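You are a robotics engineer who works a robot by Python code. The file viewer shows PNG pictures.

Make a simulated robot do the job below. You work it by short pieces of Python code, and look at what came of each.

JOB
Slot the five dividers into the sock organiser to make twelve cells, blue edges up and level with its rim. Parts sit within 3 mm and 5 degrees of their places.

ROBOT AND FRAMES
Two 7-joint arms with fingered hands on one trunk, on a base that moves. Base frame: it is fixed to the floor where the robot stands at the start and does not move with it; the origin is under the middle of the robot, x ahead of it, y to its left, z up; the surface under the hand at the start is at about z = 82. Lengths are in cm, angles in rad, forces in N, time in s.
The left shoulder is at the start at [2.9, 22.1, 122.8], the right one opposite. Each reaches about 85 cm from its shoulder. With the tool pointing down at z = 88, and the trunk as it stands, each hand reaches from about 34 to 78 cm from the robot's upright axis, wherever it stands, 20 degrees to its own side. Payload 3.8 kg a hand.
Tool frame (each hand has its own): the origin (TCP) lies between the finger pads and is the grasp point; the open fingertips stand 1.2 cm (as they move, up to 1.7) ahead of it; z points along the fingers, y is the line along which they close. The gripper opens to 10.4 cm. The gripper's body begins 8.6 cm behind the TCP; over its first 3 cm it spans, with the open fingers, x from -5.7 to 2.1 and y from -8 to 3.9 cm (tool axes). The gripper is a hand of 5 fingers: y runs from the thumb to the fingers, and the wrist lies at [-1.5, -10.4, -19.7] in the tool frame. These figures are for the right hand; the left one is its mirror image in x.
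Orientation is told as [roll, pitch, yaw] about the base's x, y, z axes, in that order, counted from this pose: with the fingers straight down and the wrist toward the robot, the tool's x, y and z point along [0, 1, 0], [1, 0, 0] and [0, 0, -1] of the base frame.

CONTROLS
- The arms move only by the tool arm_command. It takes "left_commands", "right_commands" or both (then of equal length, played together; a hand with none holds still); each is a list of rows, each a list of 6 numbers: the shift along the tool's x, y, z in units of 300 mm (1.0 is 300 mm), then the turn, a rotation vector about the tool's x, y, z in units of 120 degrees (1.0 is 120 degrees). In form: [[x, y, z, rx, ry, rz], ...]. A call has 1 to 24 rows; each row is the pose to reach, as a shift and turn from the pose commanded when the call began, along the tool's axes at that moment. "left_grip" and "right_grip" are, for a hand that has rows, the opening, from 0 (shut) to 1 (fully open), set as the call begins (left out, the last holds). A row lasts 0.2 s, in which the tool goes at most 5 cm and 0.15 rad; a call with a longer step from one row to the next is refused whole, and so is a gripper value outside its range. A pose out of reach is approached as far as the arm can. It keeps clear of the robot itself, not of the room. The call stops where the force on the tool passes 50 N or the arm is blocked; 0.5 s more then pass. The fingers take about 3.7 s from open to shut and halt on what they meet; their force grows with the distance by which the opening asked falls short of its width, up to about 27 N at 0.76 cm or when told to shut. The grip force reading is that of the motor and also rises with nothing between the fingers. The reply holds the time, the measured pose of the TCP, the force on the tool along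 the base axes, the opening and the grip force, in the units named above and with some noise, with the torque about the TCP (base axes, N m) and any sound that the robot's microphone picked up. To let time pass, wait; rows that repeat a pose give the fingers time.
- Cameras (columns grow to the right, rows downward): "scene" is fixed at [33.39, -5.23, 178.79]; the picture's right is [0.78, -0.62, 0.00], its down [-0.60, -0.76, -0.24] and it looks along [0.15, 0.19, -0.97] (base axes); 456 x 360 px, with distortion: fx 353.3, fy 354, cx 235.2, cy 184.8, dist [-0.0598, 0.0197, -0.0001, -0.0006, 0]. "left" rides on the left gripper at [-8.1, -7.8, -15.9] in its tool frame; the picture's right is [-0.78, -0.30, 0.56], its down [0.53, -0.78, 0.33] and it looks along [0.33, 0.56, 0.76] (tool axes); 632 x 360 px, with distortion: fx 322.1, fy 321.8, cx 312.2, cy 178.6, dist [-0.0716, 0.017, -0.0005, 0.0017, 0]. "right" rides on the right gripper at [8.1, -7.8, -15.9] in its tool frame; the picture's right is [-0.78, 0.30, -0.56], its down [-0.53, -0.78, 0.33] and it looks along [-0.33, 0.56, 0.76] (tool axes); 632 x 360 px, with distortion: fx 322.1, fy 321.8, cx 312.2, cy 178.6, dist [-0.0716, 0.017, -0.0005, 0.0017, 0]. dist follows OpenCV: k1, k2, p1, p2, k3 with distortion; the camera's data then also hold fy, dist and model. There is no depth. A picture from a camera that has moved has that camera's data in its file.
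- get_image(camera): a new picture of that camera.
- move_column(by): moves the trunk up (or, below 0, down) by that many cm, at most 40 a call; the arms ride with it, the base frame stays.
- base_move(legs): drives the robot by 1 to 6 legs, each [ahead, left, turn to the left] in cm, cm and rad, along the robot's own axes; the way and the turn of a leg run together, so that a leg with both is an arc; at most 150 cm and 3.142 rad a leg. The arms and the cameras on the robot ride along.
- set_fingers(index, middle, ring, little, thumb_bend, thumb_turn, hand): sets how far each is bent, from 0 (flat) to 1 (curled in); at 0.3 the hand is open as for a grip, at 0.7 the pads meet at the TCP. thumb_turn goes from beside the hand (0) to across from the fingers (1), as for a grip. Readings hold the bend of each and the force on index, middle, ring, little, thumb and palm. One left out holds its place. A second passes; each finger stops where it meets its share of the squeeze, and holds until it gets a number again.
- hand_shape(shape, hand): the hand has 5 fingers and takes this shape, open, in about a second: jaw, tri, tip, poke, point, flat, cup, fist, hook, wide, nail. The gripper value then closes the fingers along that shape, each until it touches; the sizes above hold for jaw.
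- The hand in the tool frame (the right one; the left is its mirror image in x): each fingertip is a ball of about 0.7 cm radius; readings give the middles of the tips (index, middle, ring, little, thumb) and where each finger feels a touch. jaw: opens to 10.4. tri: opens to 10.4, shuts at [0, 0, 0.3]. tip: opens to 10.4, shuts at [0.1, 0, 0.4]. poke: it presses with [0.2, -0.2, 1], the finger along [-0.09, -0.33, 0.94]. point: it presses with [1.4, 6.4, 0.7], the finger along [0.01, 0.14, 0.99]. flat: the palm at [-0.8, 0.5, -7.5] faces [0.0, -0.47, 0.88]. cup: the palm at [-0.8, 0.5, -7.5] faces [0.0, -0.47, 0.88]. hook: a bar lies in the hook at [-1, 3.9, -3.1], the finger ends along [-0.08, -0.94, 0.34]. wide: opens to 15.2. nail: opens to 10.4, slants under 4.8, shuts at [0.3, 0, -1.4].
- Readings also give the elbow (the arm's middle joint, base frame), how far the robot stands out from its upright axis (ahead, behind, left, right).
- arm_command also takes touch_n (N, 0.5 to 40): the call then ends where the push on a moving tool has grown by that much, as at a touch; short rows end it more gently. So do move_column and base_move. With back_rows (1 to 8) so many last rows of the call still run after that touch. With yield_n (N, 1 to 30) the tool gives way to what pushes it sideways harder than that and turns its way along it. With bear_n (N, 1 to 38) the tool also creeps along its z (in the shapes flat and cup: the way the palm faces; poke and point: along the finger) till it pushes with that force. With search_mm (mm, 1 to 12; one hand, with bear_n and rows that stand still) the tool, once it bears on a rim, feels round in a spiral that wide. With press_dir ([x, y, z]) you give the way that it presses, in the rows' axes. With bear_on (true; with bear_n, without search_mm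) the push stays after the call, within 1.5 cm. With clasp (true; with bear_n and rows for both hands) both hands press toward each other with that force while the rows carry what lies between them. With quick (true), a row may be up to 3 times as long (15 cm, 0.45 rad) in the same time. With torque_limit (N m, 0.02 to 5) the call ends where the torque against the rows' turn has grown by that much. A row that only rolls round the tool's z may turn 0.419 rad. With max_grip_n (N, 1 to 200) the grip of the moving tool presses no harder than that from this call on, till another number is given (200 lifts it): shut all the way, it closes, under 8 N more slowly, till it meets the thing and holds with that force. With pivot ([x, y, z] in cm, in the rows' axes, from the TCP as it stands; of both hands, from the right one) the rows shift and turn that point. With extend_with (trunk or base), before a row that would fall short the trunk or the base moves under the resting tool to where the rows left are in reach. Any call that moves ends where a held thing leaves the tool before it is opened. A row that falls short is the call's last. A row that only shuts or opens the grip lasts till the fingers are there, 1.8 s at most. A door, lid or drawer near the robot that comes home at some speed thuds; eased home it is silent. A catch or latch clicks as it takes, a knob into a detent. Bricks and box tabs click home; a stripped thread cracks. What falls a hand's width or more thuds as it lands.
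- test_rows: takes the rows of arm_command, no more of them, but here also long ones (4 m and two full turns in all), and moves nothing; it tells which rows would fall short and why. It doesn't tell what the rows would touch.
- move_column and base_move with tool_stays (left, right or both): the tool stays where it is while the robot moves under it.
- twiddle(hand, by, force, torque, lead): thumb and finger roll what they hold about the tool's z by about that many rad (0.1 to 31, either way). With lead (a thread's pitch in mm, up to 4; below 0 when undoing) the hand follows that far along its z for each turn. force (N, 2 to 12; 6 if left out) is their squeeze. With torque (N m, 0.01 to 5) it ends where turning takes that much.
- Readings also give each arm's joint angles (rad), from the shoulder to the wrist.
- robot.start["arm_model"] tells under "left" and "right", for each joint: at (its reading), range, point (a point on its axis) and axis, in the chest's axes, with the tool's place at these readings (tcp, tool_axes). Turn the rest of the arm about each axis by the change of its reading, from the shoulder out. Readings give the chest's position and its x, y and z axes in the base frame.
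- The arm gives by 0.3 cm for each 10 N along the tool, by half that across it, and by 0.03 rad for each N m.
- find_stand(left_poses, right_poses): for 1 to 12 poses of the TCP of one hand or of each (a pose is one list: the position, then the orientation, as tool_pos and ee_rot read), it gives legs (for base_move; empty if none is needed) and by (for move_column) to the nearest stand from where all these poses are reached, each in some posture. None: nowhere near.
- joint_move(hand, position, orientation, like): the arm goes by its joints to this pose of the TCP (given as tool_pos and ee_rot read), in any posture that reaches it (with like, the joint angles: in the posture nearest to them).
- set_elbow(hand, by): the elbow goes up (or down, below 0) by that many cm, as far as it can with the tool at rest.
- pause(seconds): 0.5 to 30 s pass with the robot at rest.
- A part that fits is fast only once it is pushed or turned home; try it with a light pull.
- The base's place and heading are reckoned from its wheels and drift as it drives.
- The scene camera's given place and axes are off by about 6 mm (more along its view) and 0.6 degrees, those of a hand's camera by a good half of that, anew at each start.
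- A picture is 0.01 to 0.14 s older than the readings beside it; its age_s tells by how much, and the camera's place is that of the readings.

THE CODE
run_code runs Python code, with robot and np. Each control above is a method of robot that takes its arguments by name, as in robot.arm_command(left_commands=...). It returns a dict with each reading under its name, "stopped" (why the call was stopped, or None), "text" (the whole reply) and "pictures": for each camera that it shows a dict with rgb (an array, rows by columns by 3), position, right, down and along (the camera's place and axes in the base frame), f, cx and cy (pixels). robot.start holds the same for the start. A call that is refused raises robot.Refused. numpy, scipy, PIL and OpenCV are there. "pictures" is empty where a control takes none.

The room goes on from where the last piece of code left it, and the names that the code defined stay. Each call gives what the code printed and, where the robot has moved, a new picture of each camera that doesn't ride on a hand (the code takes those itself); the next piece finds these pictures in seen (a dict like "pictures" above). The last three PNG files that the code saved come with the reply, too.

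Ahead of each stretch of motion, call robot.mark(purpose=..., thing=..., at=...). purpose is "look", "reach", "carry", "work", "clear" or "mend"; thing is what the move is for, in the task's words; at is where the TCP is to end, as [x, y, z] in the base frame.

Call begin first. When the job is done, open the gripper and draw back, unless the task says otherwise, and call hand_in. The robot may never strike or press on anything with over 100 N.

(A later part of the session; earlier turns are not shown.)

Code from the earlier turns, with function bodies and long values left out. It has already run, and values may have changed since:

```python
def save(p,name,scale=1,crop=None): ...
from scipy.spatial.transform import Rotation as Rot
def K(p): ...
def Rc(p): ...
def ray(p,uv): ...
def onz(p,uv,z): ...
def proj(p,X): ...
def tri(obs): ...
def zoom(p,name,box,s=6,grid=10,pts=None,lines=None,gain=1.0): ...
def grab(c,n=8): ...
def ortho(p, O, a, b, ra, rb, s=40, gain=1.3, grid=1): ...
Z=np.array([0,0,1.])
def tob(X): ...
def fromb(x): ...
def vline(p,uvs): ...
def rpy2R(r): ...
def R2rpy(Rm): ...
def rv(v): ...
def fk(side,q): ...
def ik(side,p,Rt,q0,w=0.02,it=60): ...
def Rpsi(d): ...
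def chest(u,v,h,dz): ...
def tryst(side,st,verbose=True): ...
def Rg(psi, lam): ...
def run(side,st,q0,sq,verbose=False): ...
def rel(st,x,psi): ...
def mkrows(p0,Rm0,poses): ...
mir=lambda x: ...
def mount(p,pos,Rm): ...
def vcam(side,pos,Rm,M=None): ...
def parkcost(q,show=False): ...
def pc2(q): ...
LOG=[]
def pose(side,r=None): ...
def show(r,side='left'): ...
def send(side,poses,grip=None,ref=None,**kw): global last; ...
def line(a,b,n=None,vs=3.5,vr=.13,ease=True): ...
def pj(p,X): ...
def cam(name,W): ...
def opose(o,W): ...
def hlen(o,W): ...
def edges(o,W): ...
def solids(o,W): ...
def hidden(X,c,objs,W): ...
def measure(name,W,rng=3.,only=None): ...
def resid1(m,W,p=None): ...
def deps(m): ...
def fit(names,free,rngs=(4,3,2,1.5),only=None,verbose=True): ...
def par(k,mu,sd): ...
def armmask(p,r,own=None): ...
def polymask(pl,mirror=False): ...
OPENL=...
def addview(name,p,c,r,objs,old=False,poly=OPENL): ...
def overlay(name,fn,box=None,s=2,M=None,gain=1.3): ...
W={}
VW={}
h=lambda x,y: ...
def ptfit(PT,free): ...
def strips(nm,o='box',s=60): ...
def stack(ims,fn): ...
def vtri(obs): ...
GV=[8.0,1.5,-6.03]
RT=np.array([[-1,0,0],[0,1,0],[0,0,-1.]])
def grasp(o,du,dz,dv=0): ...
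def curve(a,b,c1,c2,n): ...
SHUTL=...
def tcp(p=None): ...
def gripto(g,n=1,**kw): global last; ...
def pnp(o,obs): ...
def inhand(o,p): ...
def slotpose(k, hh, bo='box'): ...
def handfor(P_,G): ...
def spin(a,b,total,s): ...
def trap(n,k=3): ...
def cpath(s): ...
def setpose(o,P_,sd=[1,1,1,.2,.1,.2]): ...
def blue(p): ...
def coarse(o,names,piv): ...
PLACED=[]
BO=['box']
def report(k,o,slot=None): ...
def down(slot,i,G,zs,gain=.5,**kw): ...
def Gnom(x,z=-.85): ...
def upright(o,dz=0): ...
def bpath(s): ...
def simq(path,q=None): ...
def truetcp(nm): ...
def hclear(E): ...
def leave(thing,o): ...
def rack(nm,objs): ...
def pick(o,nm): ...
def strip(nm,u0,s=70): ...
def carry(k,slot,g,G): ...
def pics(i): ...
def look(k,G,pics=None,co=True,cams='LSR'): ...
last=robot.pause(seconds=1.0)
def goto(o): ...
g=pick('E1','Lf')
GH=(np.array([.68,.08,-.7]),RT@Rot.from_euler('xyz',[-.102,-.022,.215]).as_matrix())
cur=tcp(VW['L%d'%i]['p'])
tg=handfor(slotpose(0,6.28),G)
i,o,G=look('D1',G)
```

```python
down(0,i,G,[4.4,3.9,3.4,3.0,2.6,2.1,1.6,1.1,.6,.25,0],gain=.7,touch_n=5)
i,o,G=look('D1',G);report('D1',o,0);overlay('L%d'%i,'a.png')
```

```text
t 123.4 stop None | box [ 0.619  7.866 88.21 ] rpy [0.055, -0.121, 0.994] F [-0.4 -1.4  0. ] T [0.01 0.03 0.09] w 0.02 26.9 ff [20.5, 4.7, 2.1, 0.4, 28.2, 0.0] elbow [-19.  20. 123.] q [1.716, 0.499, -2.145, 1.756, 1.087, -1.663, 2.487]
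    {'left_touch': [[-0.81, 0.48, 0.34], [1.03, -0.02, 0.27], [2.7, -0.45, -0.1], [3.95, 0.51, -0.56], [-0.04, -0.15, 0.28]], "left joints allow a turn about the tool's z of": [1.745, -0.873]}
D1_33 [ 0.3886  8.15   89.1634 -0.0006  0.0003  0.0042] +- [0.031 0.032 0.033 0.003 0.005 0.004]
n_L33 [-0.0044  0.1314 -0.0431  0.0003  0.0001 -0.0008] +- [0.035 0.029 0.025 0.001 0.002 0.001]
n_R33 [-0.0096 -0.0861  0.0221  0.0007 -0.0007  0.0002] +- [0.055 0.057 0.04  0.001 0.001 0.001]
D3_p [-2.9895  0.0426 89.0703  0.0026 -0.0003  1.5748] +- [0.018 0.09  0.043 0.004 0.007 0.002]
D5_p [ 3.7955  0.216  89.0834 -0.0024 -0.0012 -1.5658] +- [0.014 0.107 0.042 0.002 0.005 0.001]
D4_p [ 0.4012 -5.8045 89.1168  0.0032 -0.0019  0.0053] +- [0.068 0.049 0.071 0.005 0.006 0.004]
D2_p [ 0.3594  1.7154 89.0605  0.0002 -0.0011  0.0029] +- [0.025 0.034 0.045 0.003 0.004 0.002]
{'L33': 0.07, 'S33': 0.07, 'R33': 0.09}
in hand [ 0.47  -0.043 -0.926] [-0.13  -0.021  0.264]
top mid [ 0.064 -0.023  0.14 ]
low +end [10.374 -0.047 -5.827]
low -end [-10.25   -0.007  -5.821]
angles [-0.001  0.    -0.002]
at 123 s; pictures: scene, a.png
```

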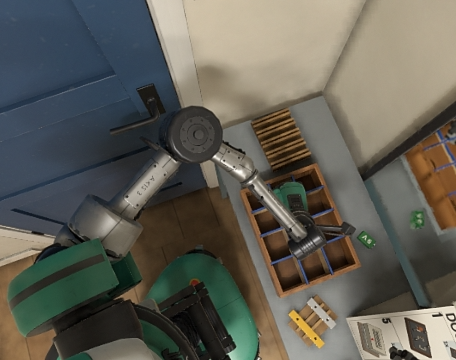

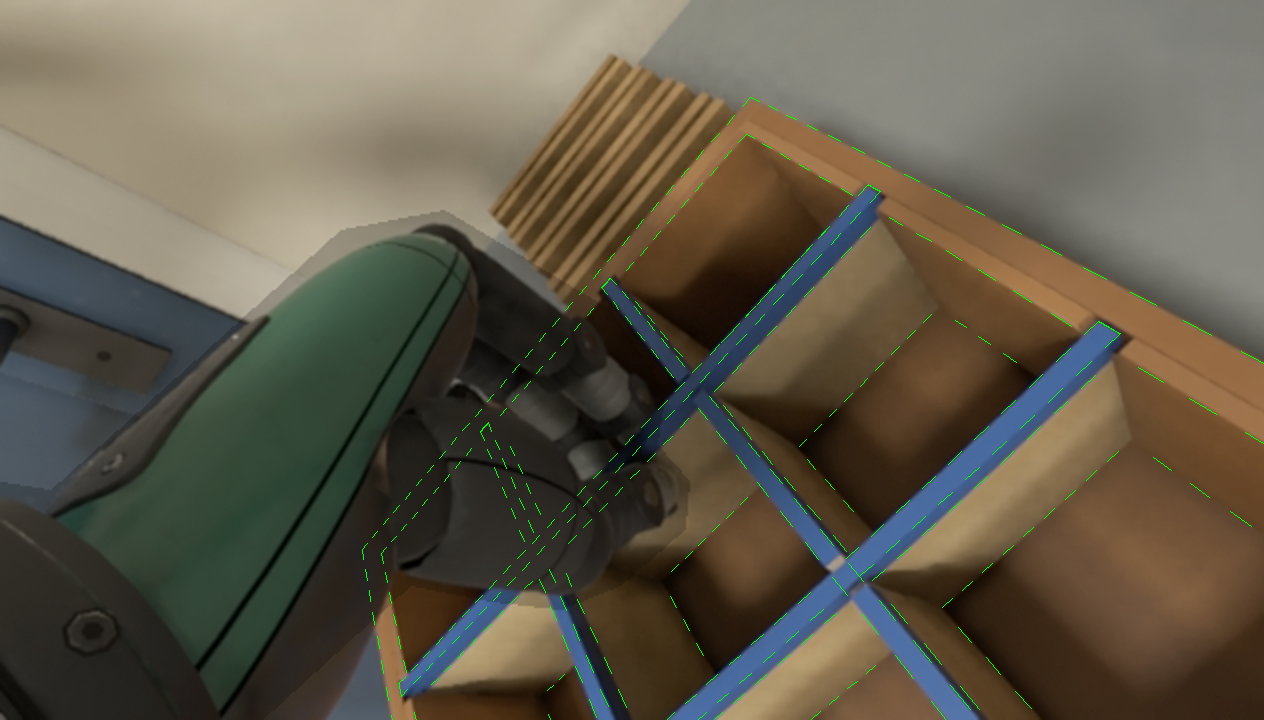

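```python
setpose('D1_p',opose(o,W),[.2,.2,.3,.02,.01,.005]);PLACED.append('D1_p')
cur=tcp();end=(fromb([4,23,104]),Rpsi(70))
path=[(cur[0]+z*Z,cur[1]) for z in(.8,2,3.5)];up=path[-1];w=Rot.from_matrix(up[1].T@end[1]).as_rotvec()
path+=[(up[0]+(end[0]-up[0])*[s**1.4,s**1.4,1-(1-s)**2],up[1]@rv(w*s)) for s in trap(9,3)]
E=simq(path);tr=robot.test_rows(left_commands=mkrows(*cur,path));print(hclear(E),tr['text'])
assert tr['text'].startswith('every') and hclear(E)[1]<30
robot.mark(purpose='clear',thing='short divider',at=[float(x) for x in end[0]])
gripto(.15)
send('left',path,ref=cur)
for k in PLACED: par(k,W[k],[.3,.3,.5,.05,.03,.03])
par('box2',W['box'],[1,1,.05])
for c,n in [('left','L'),('scene','S'),('right','R')]: addview(n+'z',grab(c),c,last,['box2']+PLACED,poly=SHUTL if c=='left' else OPENL)
fit(['Lz','Sz','Rz'],['box2','n_Lz','n_Rz']+PLACED,(3,2,1.5,1.2));BO[0]='box2';print('box before',W['box'])
for k,s in [('D3_p','D3'),('D5_p','D5'),('D1_p',0),('D2_p',1),('D4_p',2)]: print(k);report(k,k,s)
zoom(VW['Sz']['p'],'a.png',(200,80,400,350),4,grid=0);zoom(VW['Rz']['p'],'b.png',(0,0,290,260),4,grid=0,gain=1.1);save(VW['Lz']['p'],'c.png',2)
```

```text
(np.float64(28.00629855303576), np.float64(28.6584079303127)) every row is in reach
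left fingertips at the last pose, as now bent (base frame): [[64.4, 14.0, 103.4], [62.8, 14.8, 103.6], [61.3, 15.6, 103.9], [60.3, 16.7, 105.1], [63.2, 13.2, 103.7]]
t 124.9 stop None | box [ 0.805  8.105 88.15 ] rpy [0.055, -0.119, 0.994] F [-0.  -0.2 -0.2] T [ 0.03 -0.01  0.  ] w 1.7 0.1 ff [0.0, 0.0, 0.0, 0.1, 0.0, 0.0] elbow [-19.  20. 123.] q [1.717, 0.501, -2.147, 1.758, 1.086, -1.662, 2.487]
    {'left_mean force': [-0.09, -0.39, 0.17], 'right_mean force': [-0.01, 0.23, -0.18], "left joints allow a turn about the tool's z of": [1.745, -0.873]}
[[-0.69, 1.53, 0.42], [1.17, 1.46, 0.36], [2.81, 1.65, -0.1], [4.29, 1.66, -1.25], [0.05, -1.55, 0.32]]
t 127.7 stop None | box [  3.965  22.843 103.91 ] rpy [0.007, 0.001, 0.909] F [-0.9  0.1  1.3] T [ 0.02 -0.   -0.02] w 1.73 0.0 ff [0.0, 0.0, 0.0, 0.0, 0.1, 0.1] elbow [-29.  28. 130.] q [2.073, 0.967, -2.094, 1.78, 1.157, -1.55, 1.862]
    {"left joints allow a turn about the tool's z of": [3.491, -1.745]}
box2 [0.3784 0.1437 0.0061] +- [0.01  0.014 0.001]
D3_p [-2.9907  0.0331 89.1     0.0028 -0.0035  1.5752] +- [0.051 0.102 0.24  0.004 0.02  0.004]
D5_p [ 3.8487  0.2877 88.9873 -0.0097  0.0017 -1.5666] +- [0.054 0.033 0.155 0.009 0.012 0.004]
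D4_p [ 0.3786 -5.8346 89.1337  0.0025 -0.0014  0.006 ] +- [0.085 0.027 0.051 0.005 0.007 0.004]
D2_p [ 0.3823  1.696  89.0494 -0.0005 -0.0004  0.0038] +- [0.085 0.032 0.048 0.006 0.007 0.005]
D1_p [ 0.2833  8.2204 89.0735 -0.0007 -0.0009  0.0056] +- [0.089 0.022 0.033 0.004 0.004 0.003]
{'Lz': 0.1, 'Sz': 0.09, 'Rz': 0.09}
box before [0.374 0.153 0.006]
D3_p
top mid [-0.09  -0.03   0.077]
low +end [13.721 -0.036 -5.839]
low -end [-13.859   0.009  -5.935]
angles [ 0.003 -0.003 -0.002]
D5_p
top mid [-0.123  0.071 -0.036]
low +end [13.657 -0.013 -6.023]
low -end [-13.923   0.039  -5.976]
angles [-0.01   0.002 -0.002]
D1_p
top mid [-0.046  0.057  0.05 ]
low +end [10.272  0.049 -5.904]
low -end [-10.353   0.058  -5.923]
angles [-0.001 -0.001 -0.   ]
D2_p
top mid [0.013 0.062 0.026]
low +end [10.328  0.036 -5.933]
low -end [-10.296   0.083  -5.942]
angles [-0.    -0.    -0.002]
D4_p
top mid [-0.036  0.022  0.11 ]
low +end [10.285  0.036 -5.839]
low -end [-10.34    0.037  -5.867]
angles [ 0.002 -0.001 -0.   ]
at 128 s; pictures: scene, a.png, b.png, c.png
```

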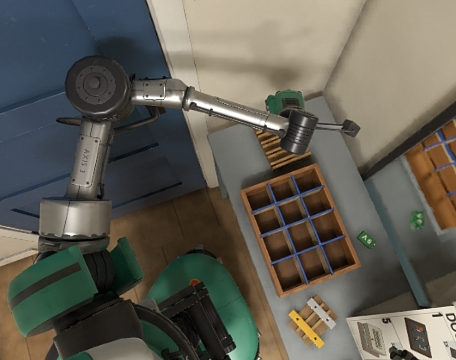

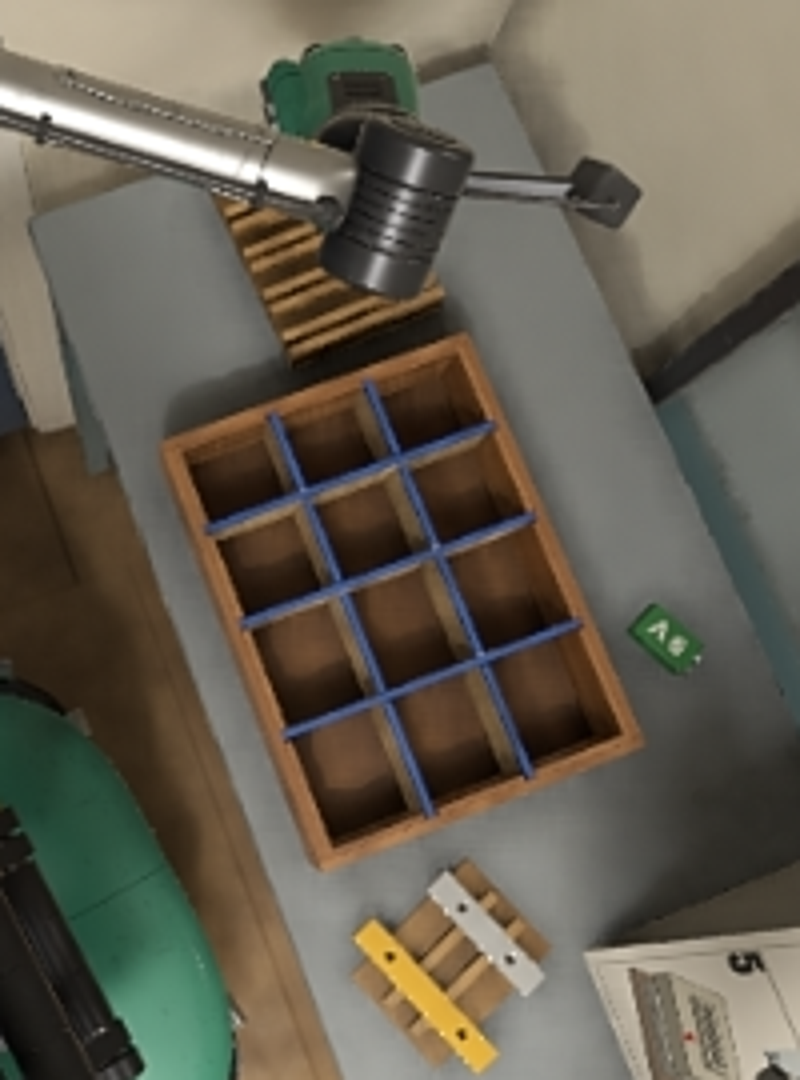

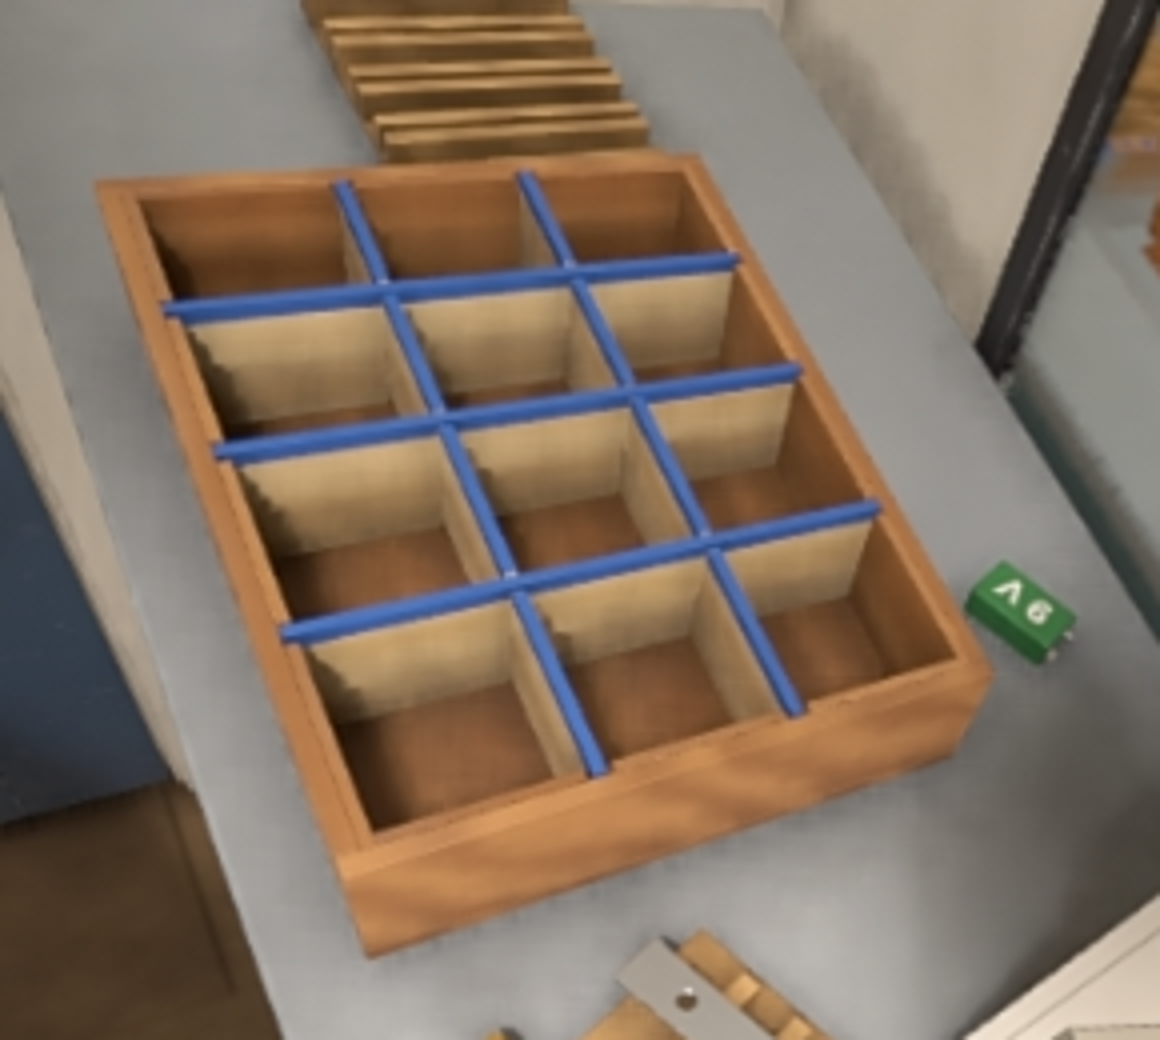

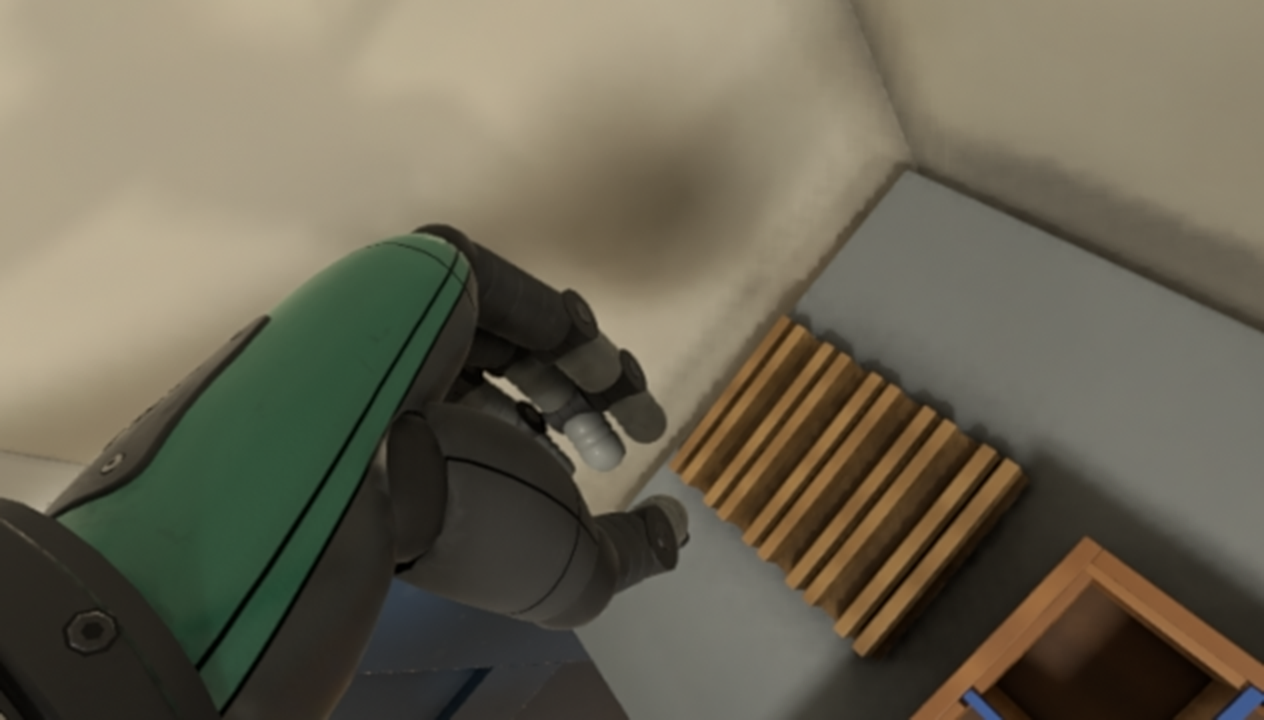

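```python
gripto(1.0)
q=tob(onz(cam('Lz',W),[h(788,316),h(671,467),h(1020,467),h(856,648)],84.8));print(q,q.mean(0),np.degrees(np.arctan2(*(q[2]-q[3])[1::-1])))
print([r.get(k) for r in LOG for k in r if 'sound' in k])
```

```text
t 130.3 stop None | box [  3.955  22.809 103.9  ] rpy [0.007, 0.0, 0.909] F [ 0.4 -0.1 -0.1] T [-0.   -0.02  0.  ] w 9.77 0.2 ff [0.0, 0.0, 0.1, 0.0, 0.0, 0.1] elbow [-29.  28. 130.] q [2.073, 0.967, -2.094, 1.782, 1.155, -1.55, 1.864]
    {'left_mean force': [0.13, 0.04, 0.03], 'right_mean force': [-0.08, -0.09, 0.16], "left joints allow a turn about the tool's z of": [3.491, -1.745]}
[[-0.55, 5.87, 0.31], [1.13, 5.88, 0.41], [2.71, 6.02, -0.03], [4.27, 5.58, -1.83], [-0.01, -5.9, 0.02]]
[[11.73  33.764 84.8  ]
 [-0.044 33.213 84.8  ]
 [12.454 18.817 84.8  ]
 [ 0.738 18.642 84.8  ]] [ 6.219 26.109 84.8  ] 0.8535828027799278
[]
at 130 s; pictures: scene
```

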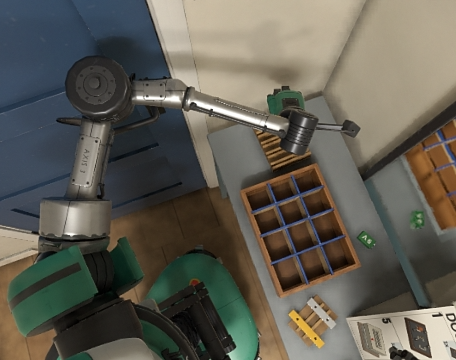

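Request:
hand_in()

```text
Handed in.
```

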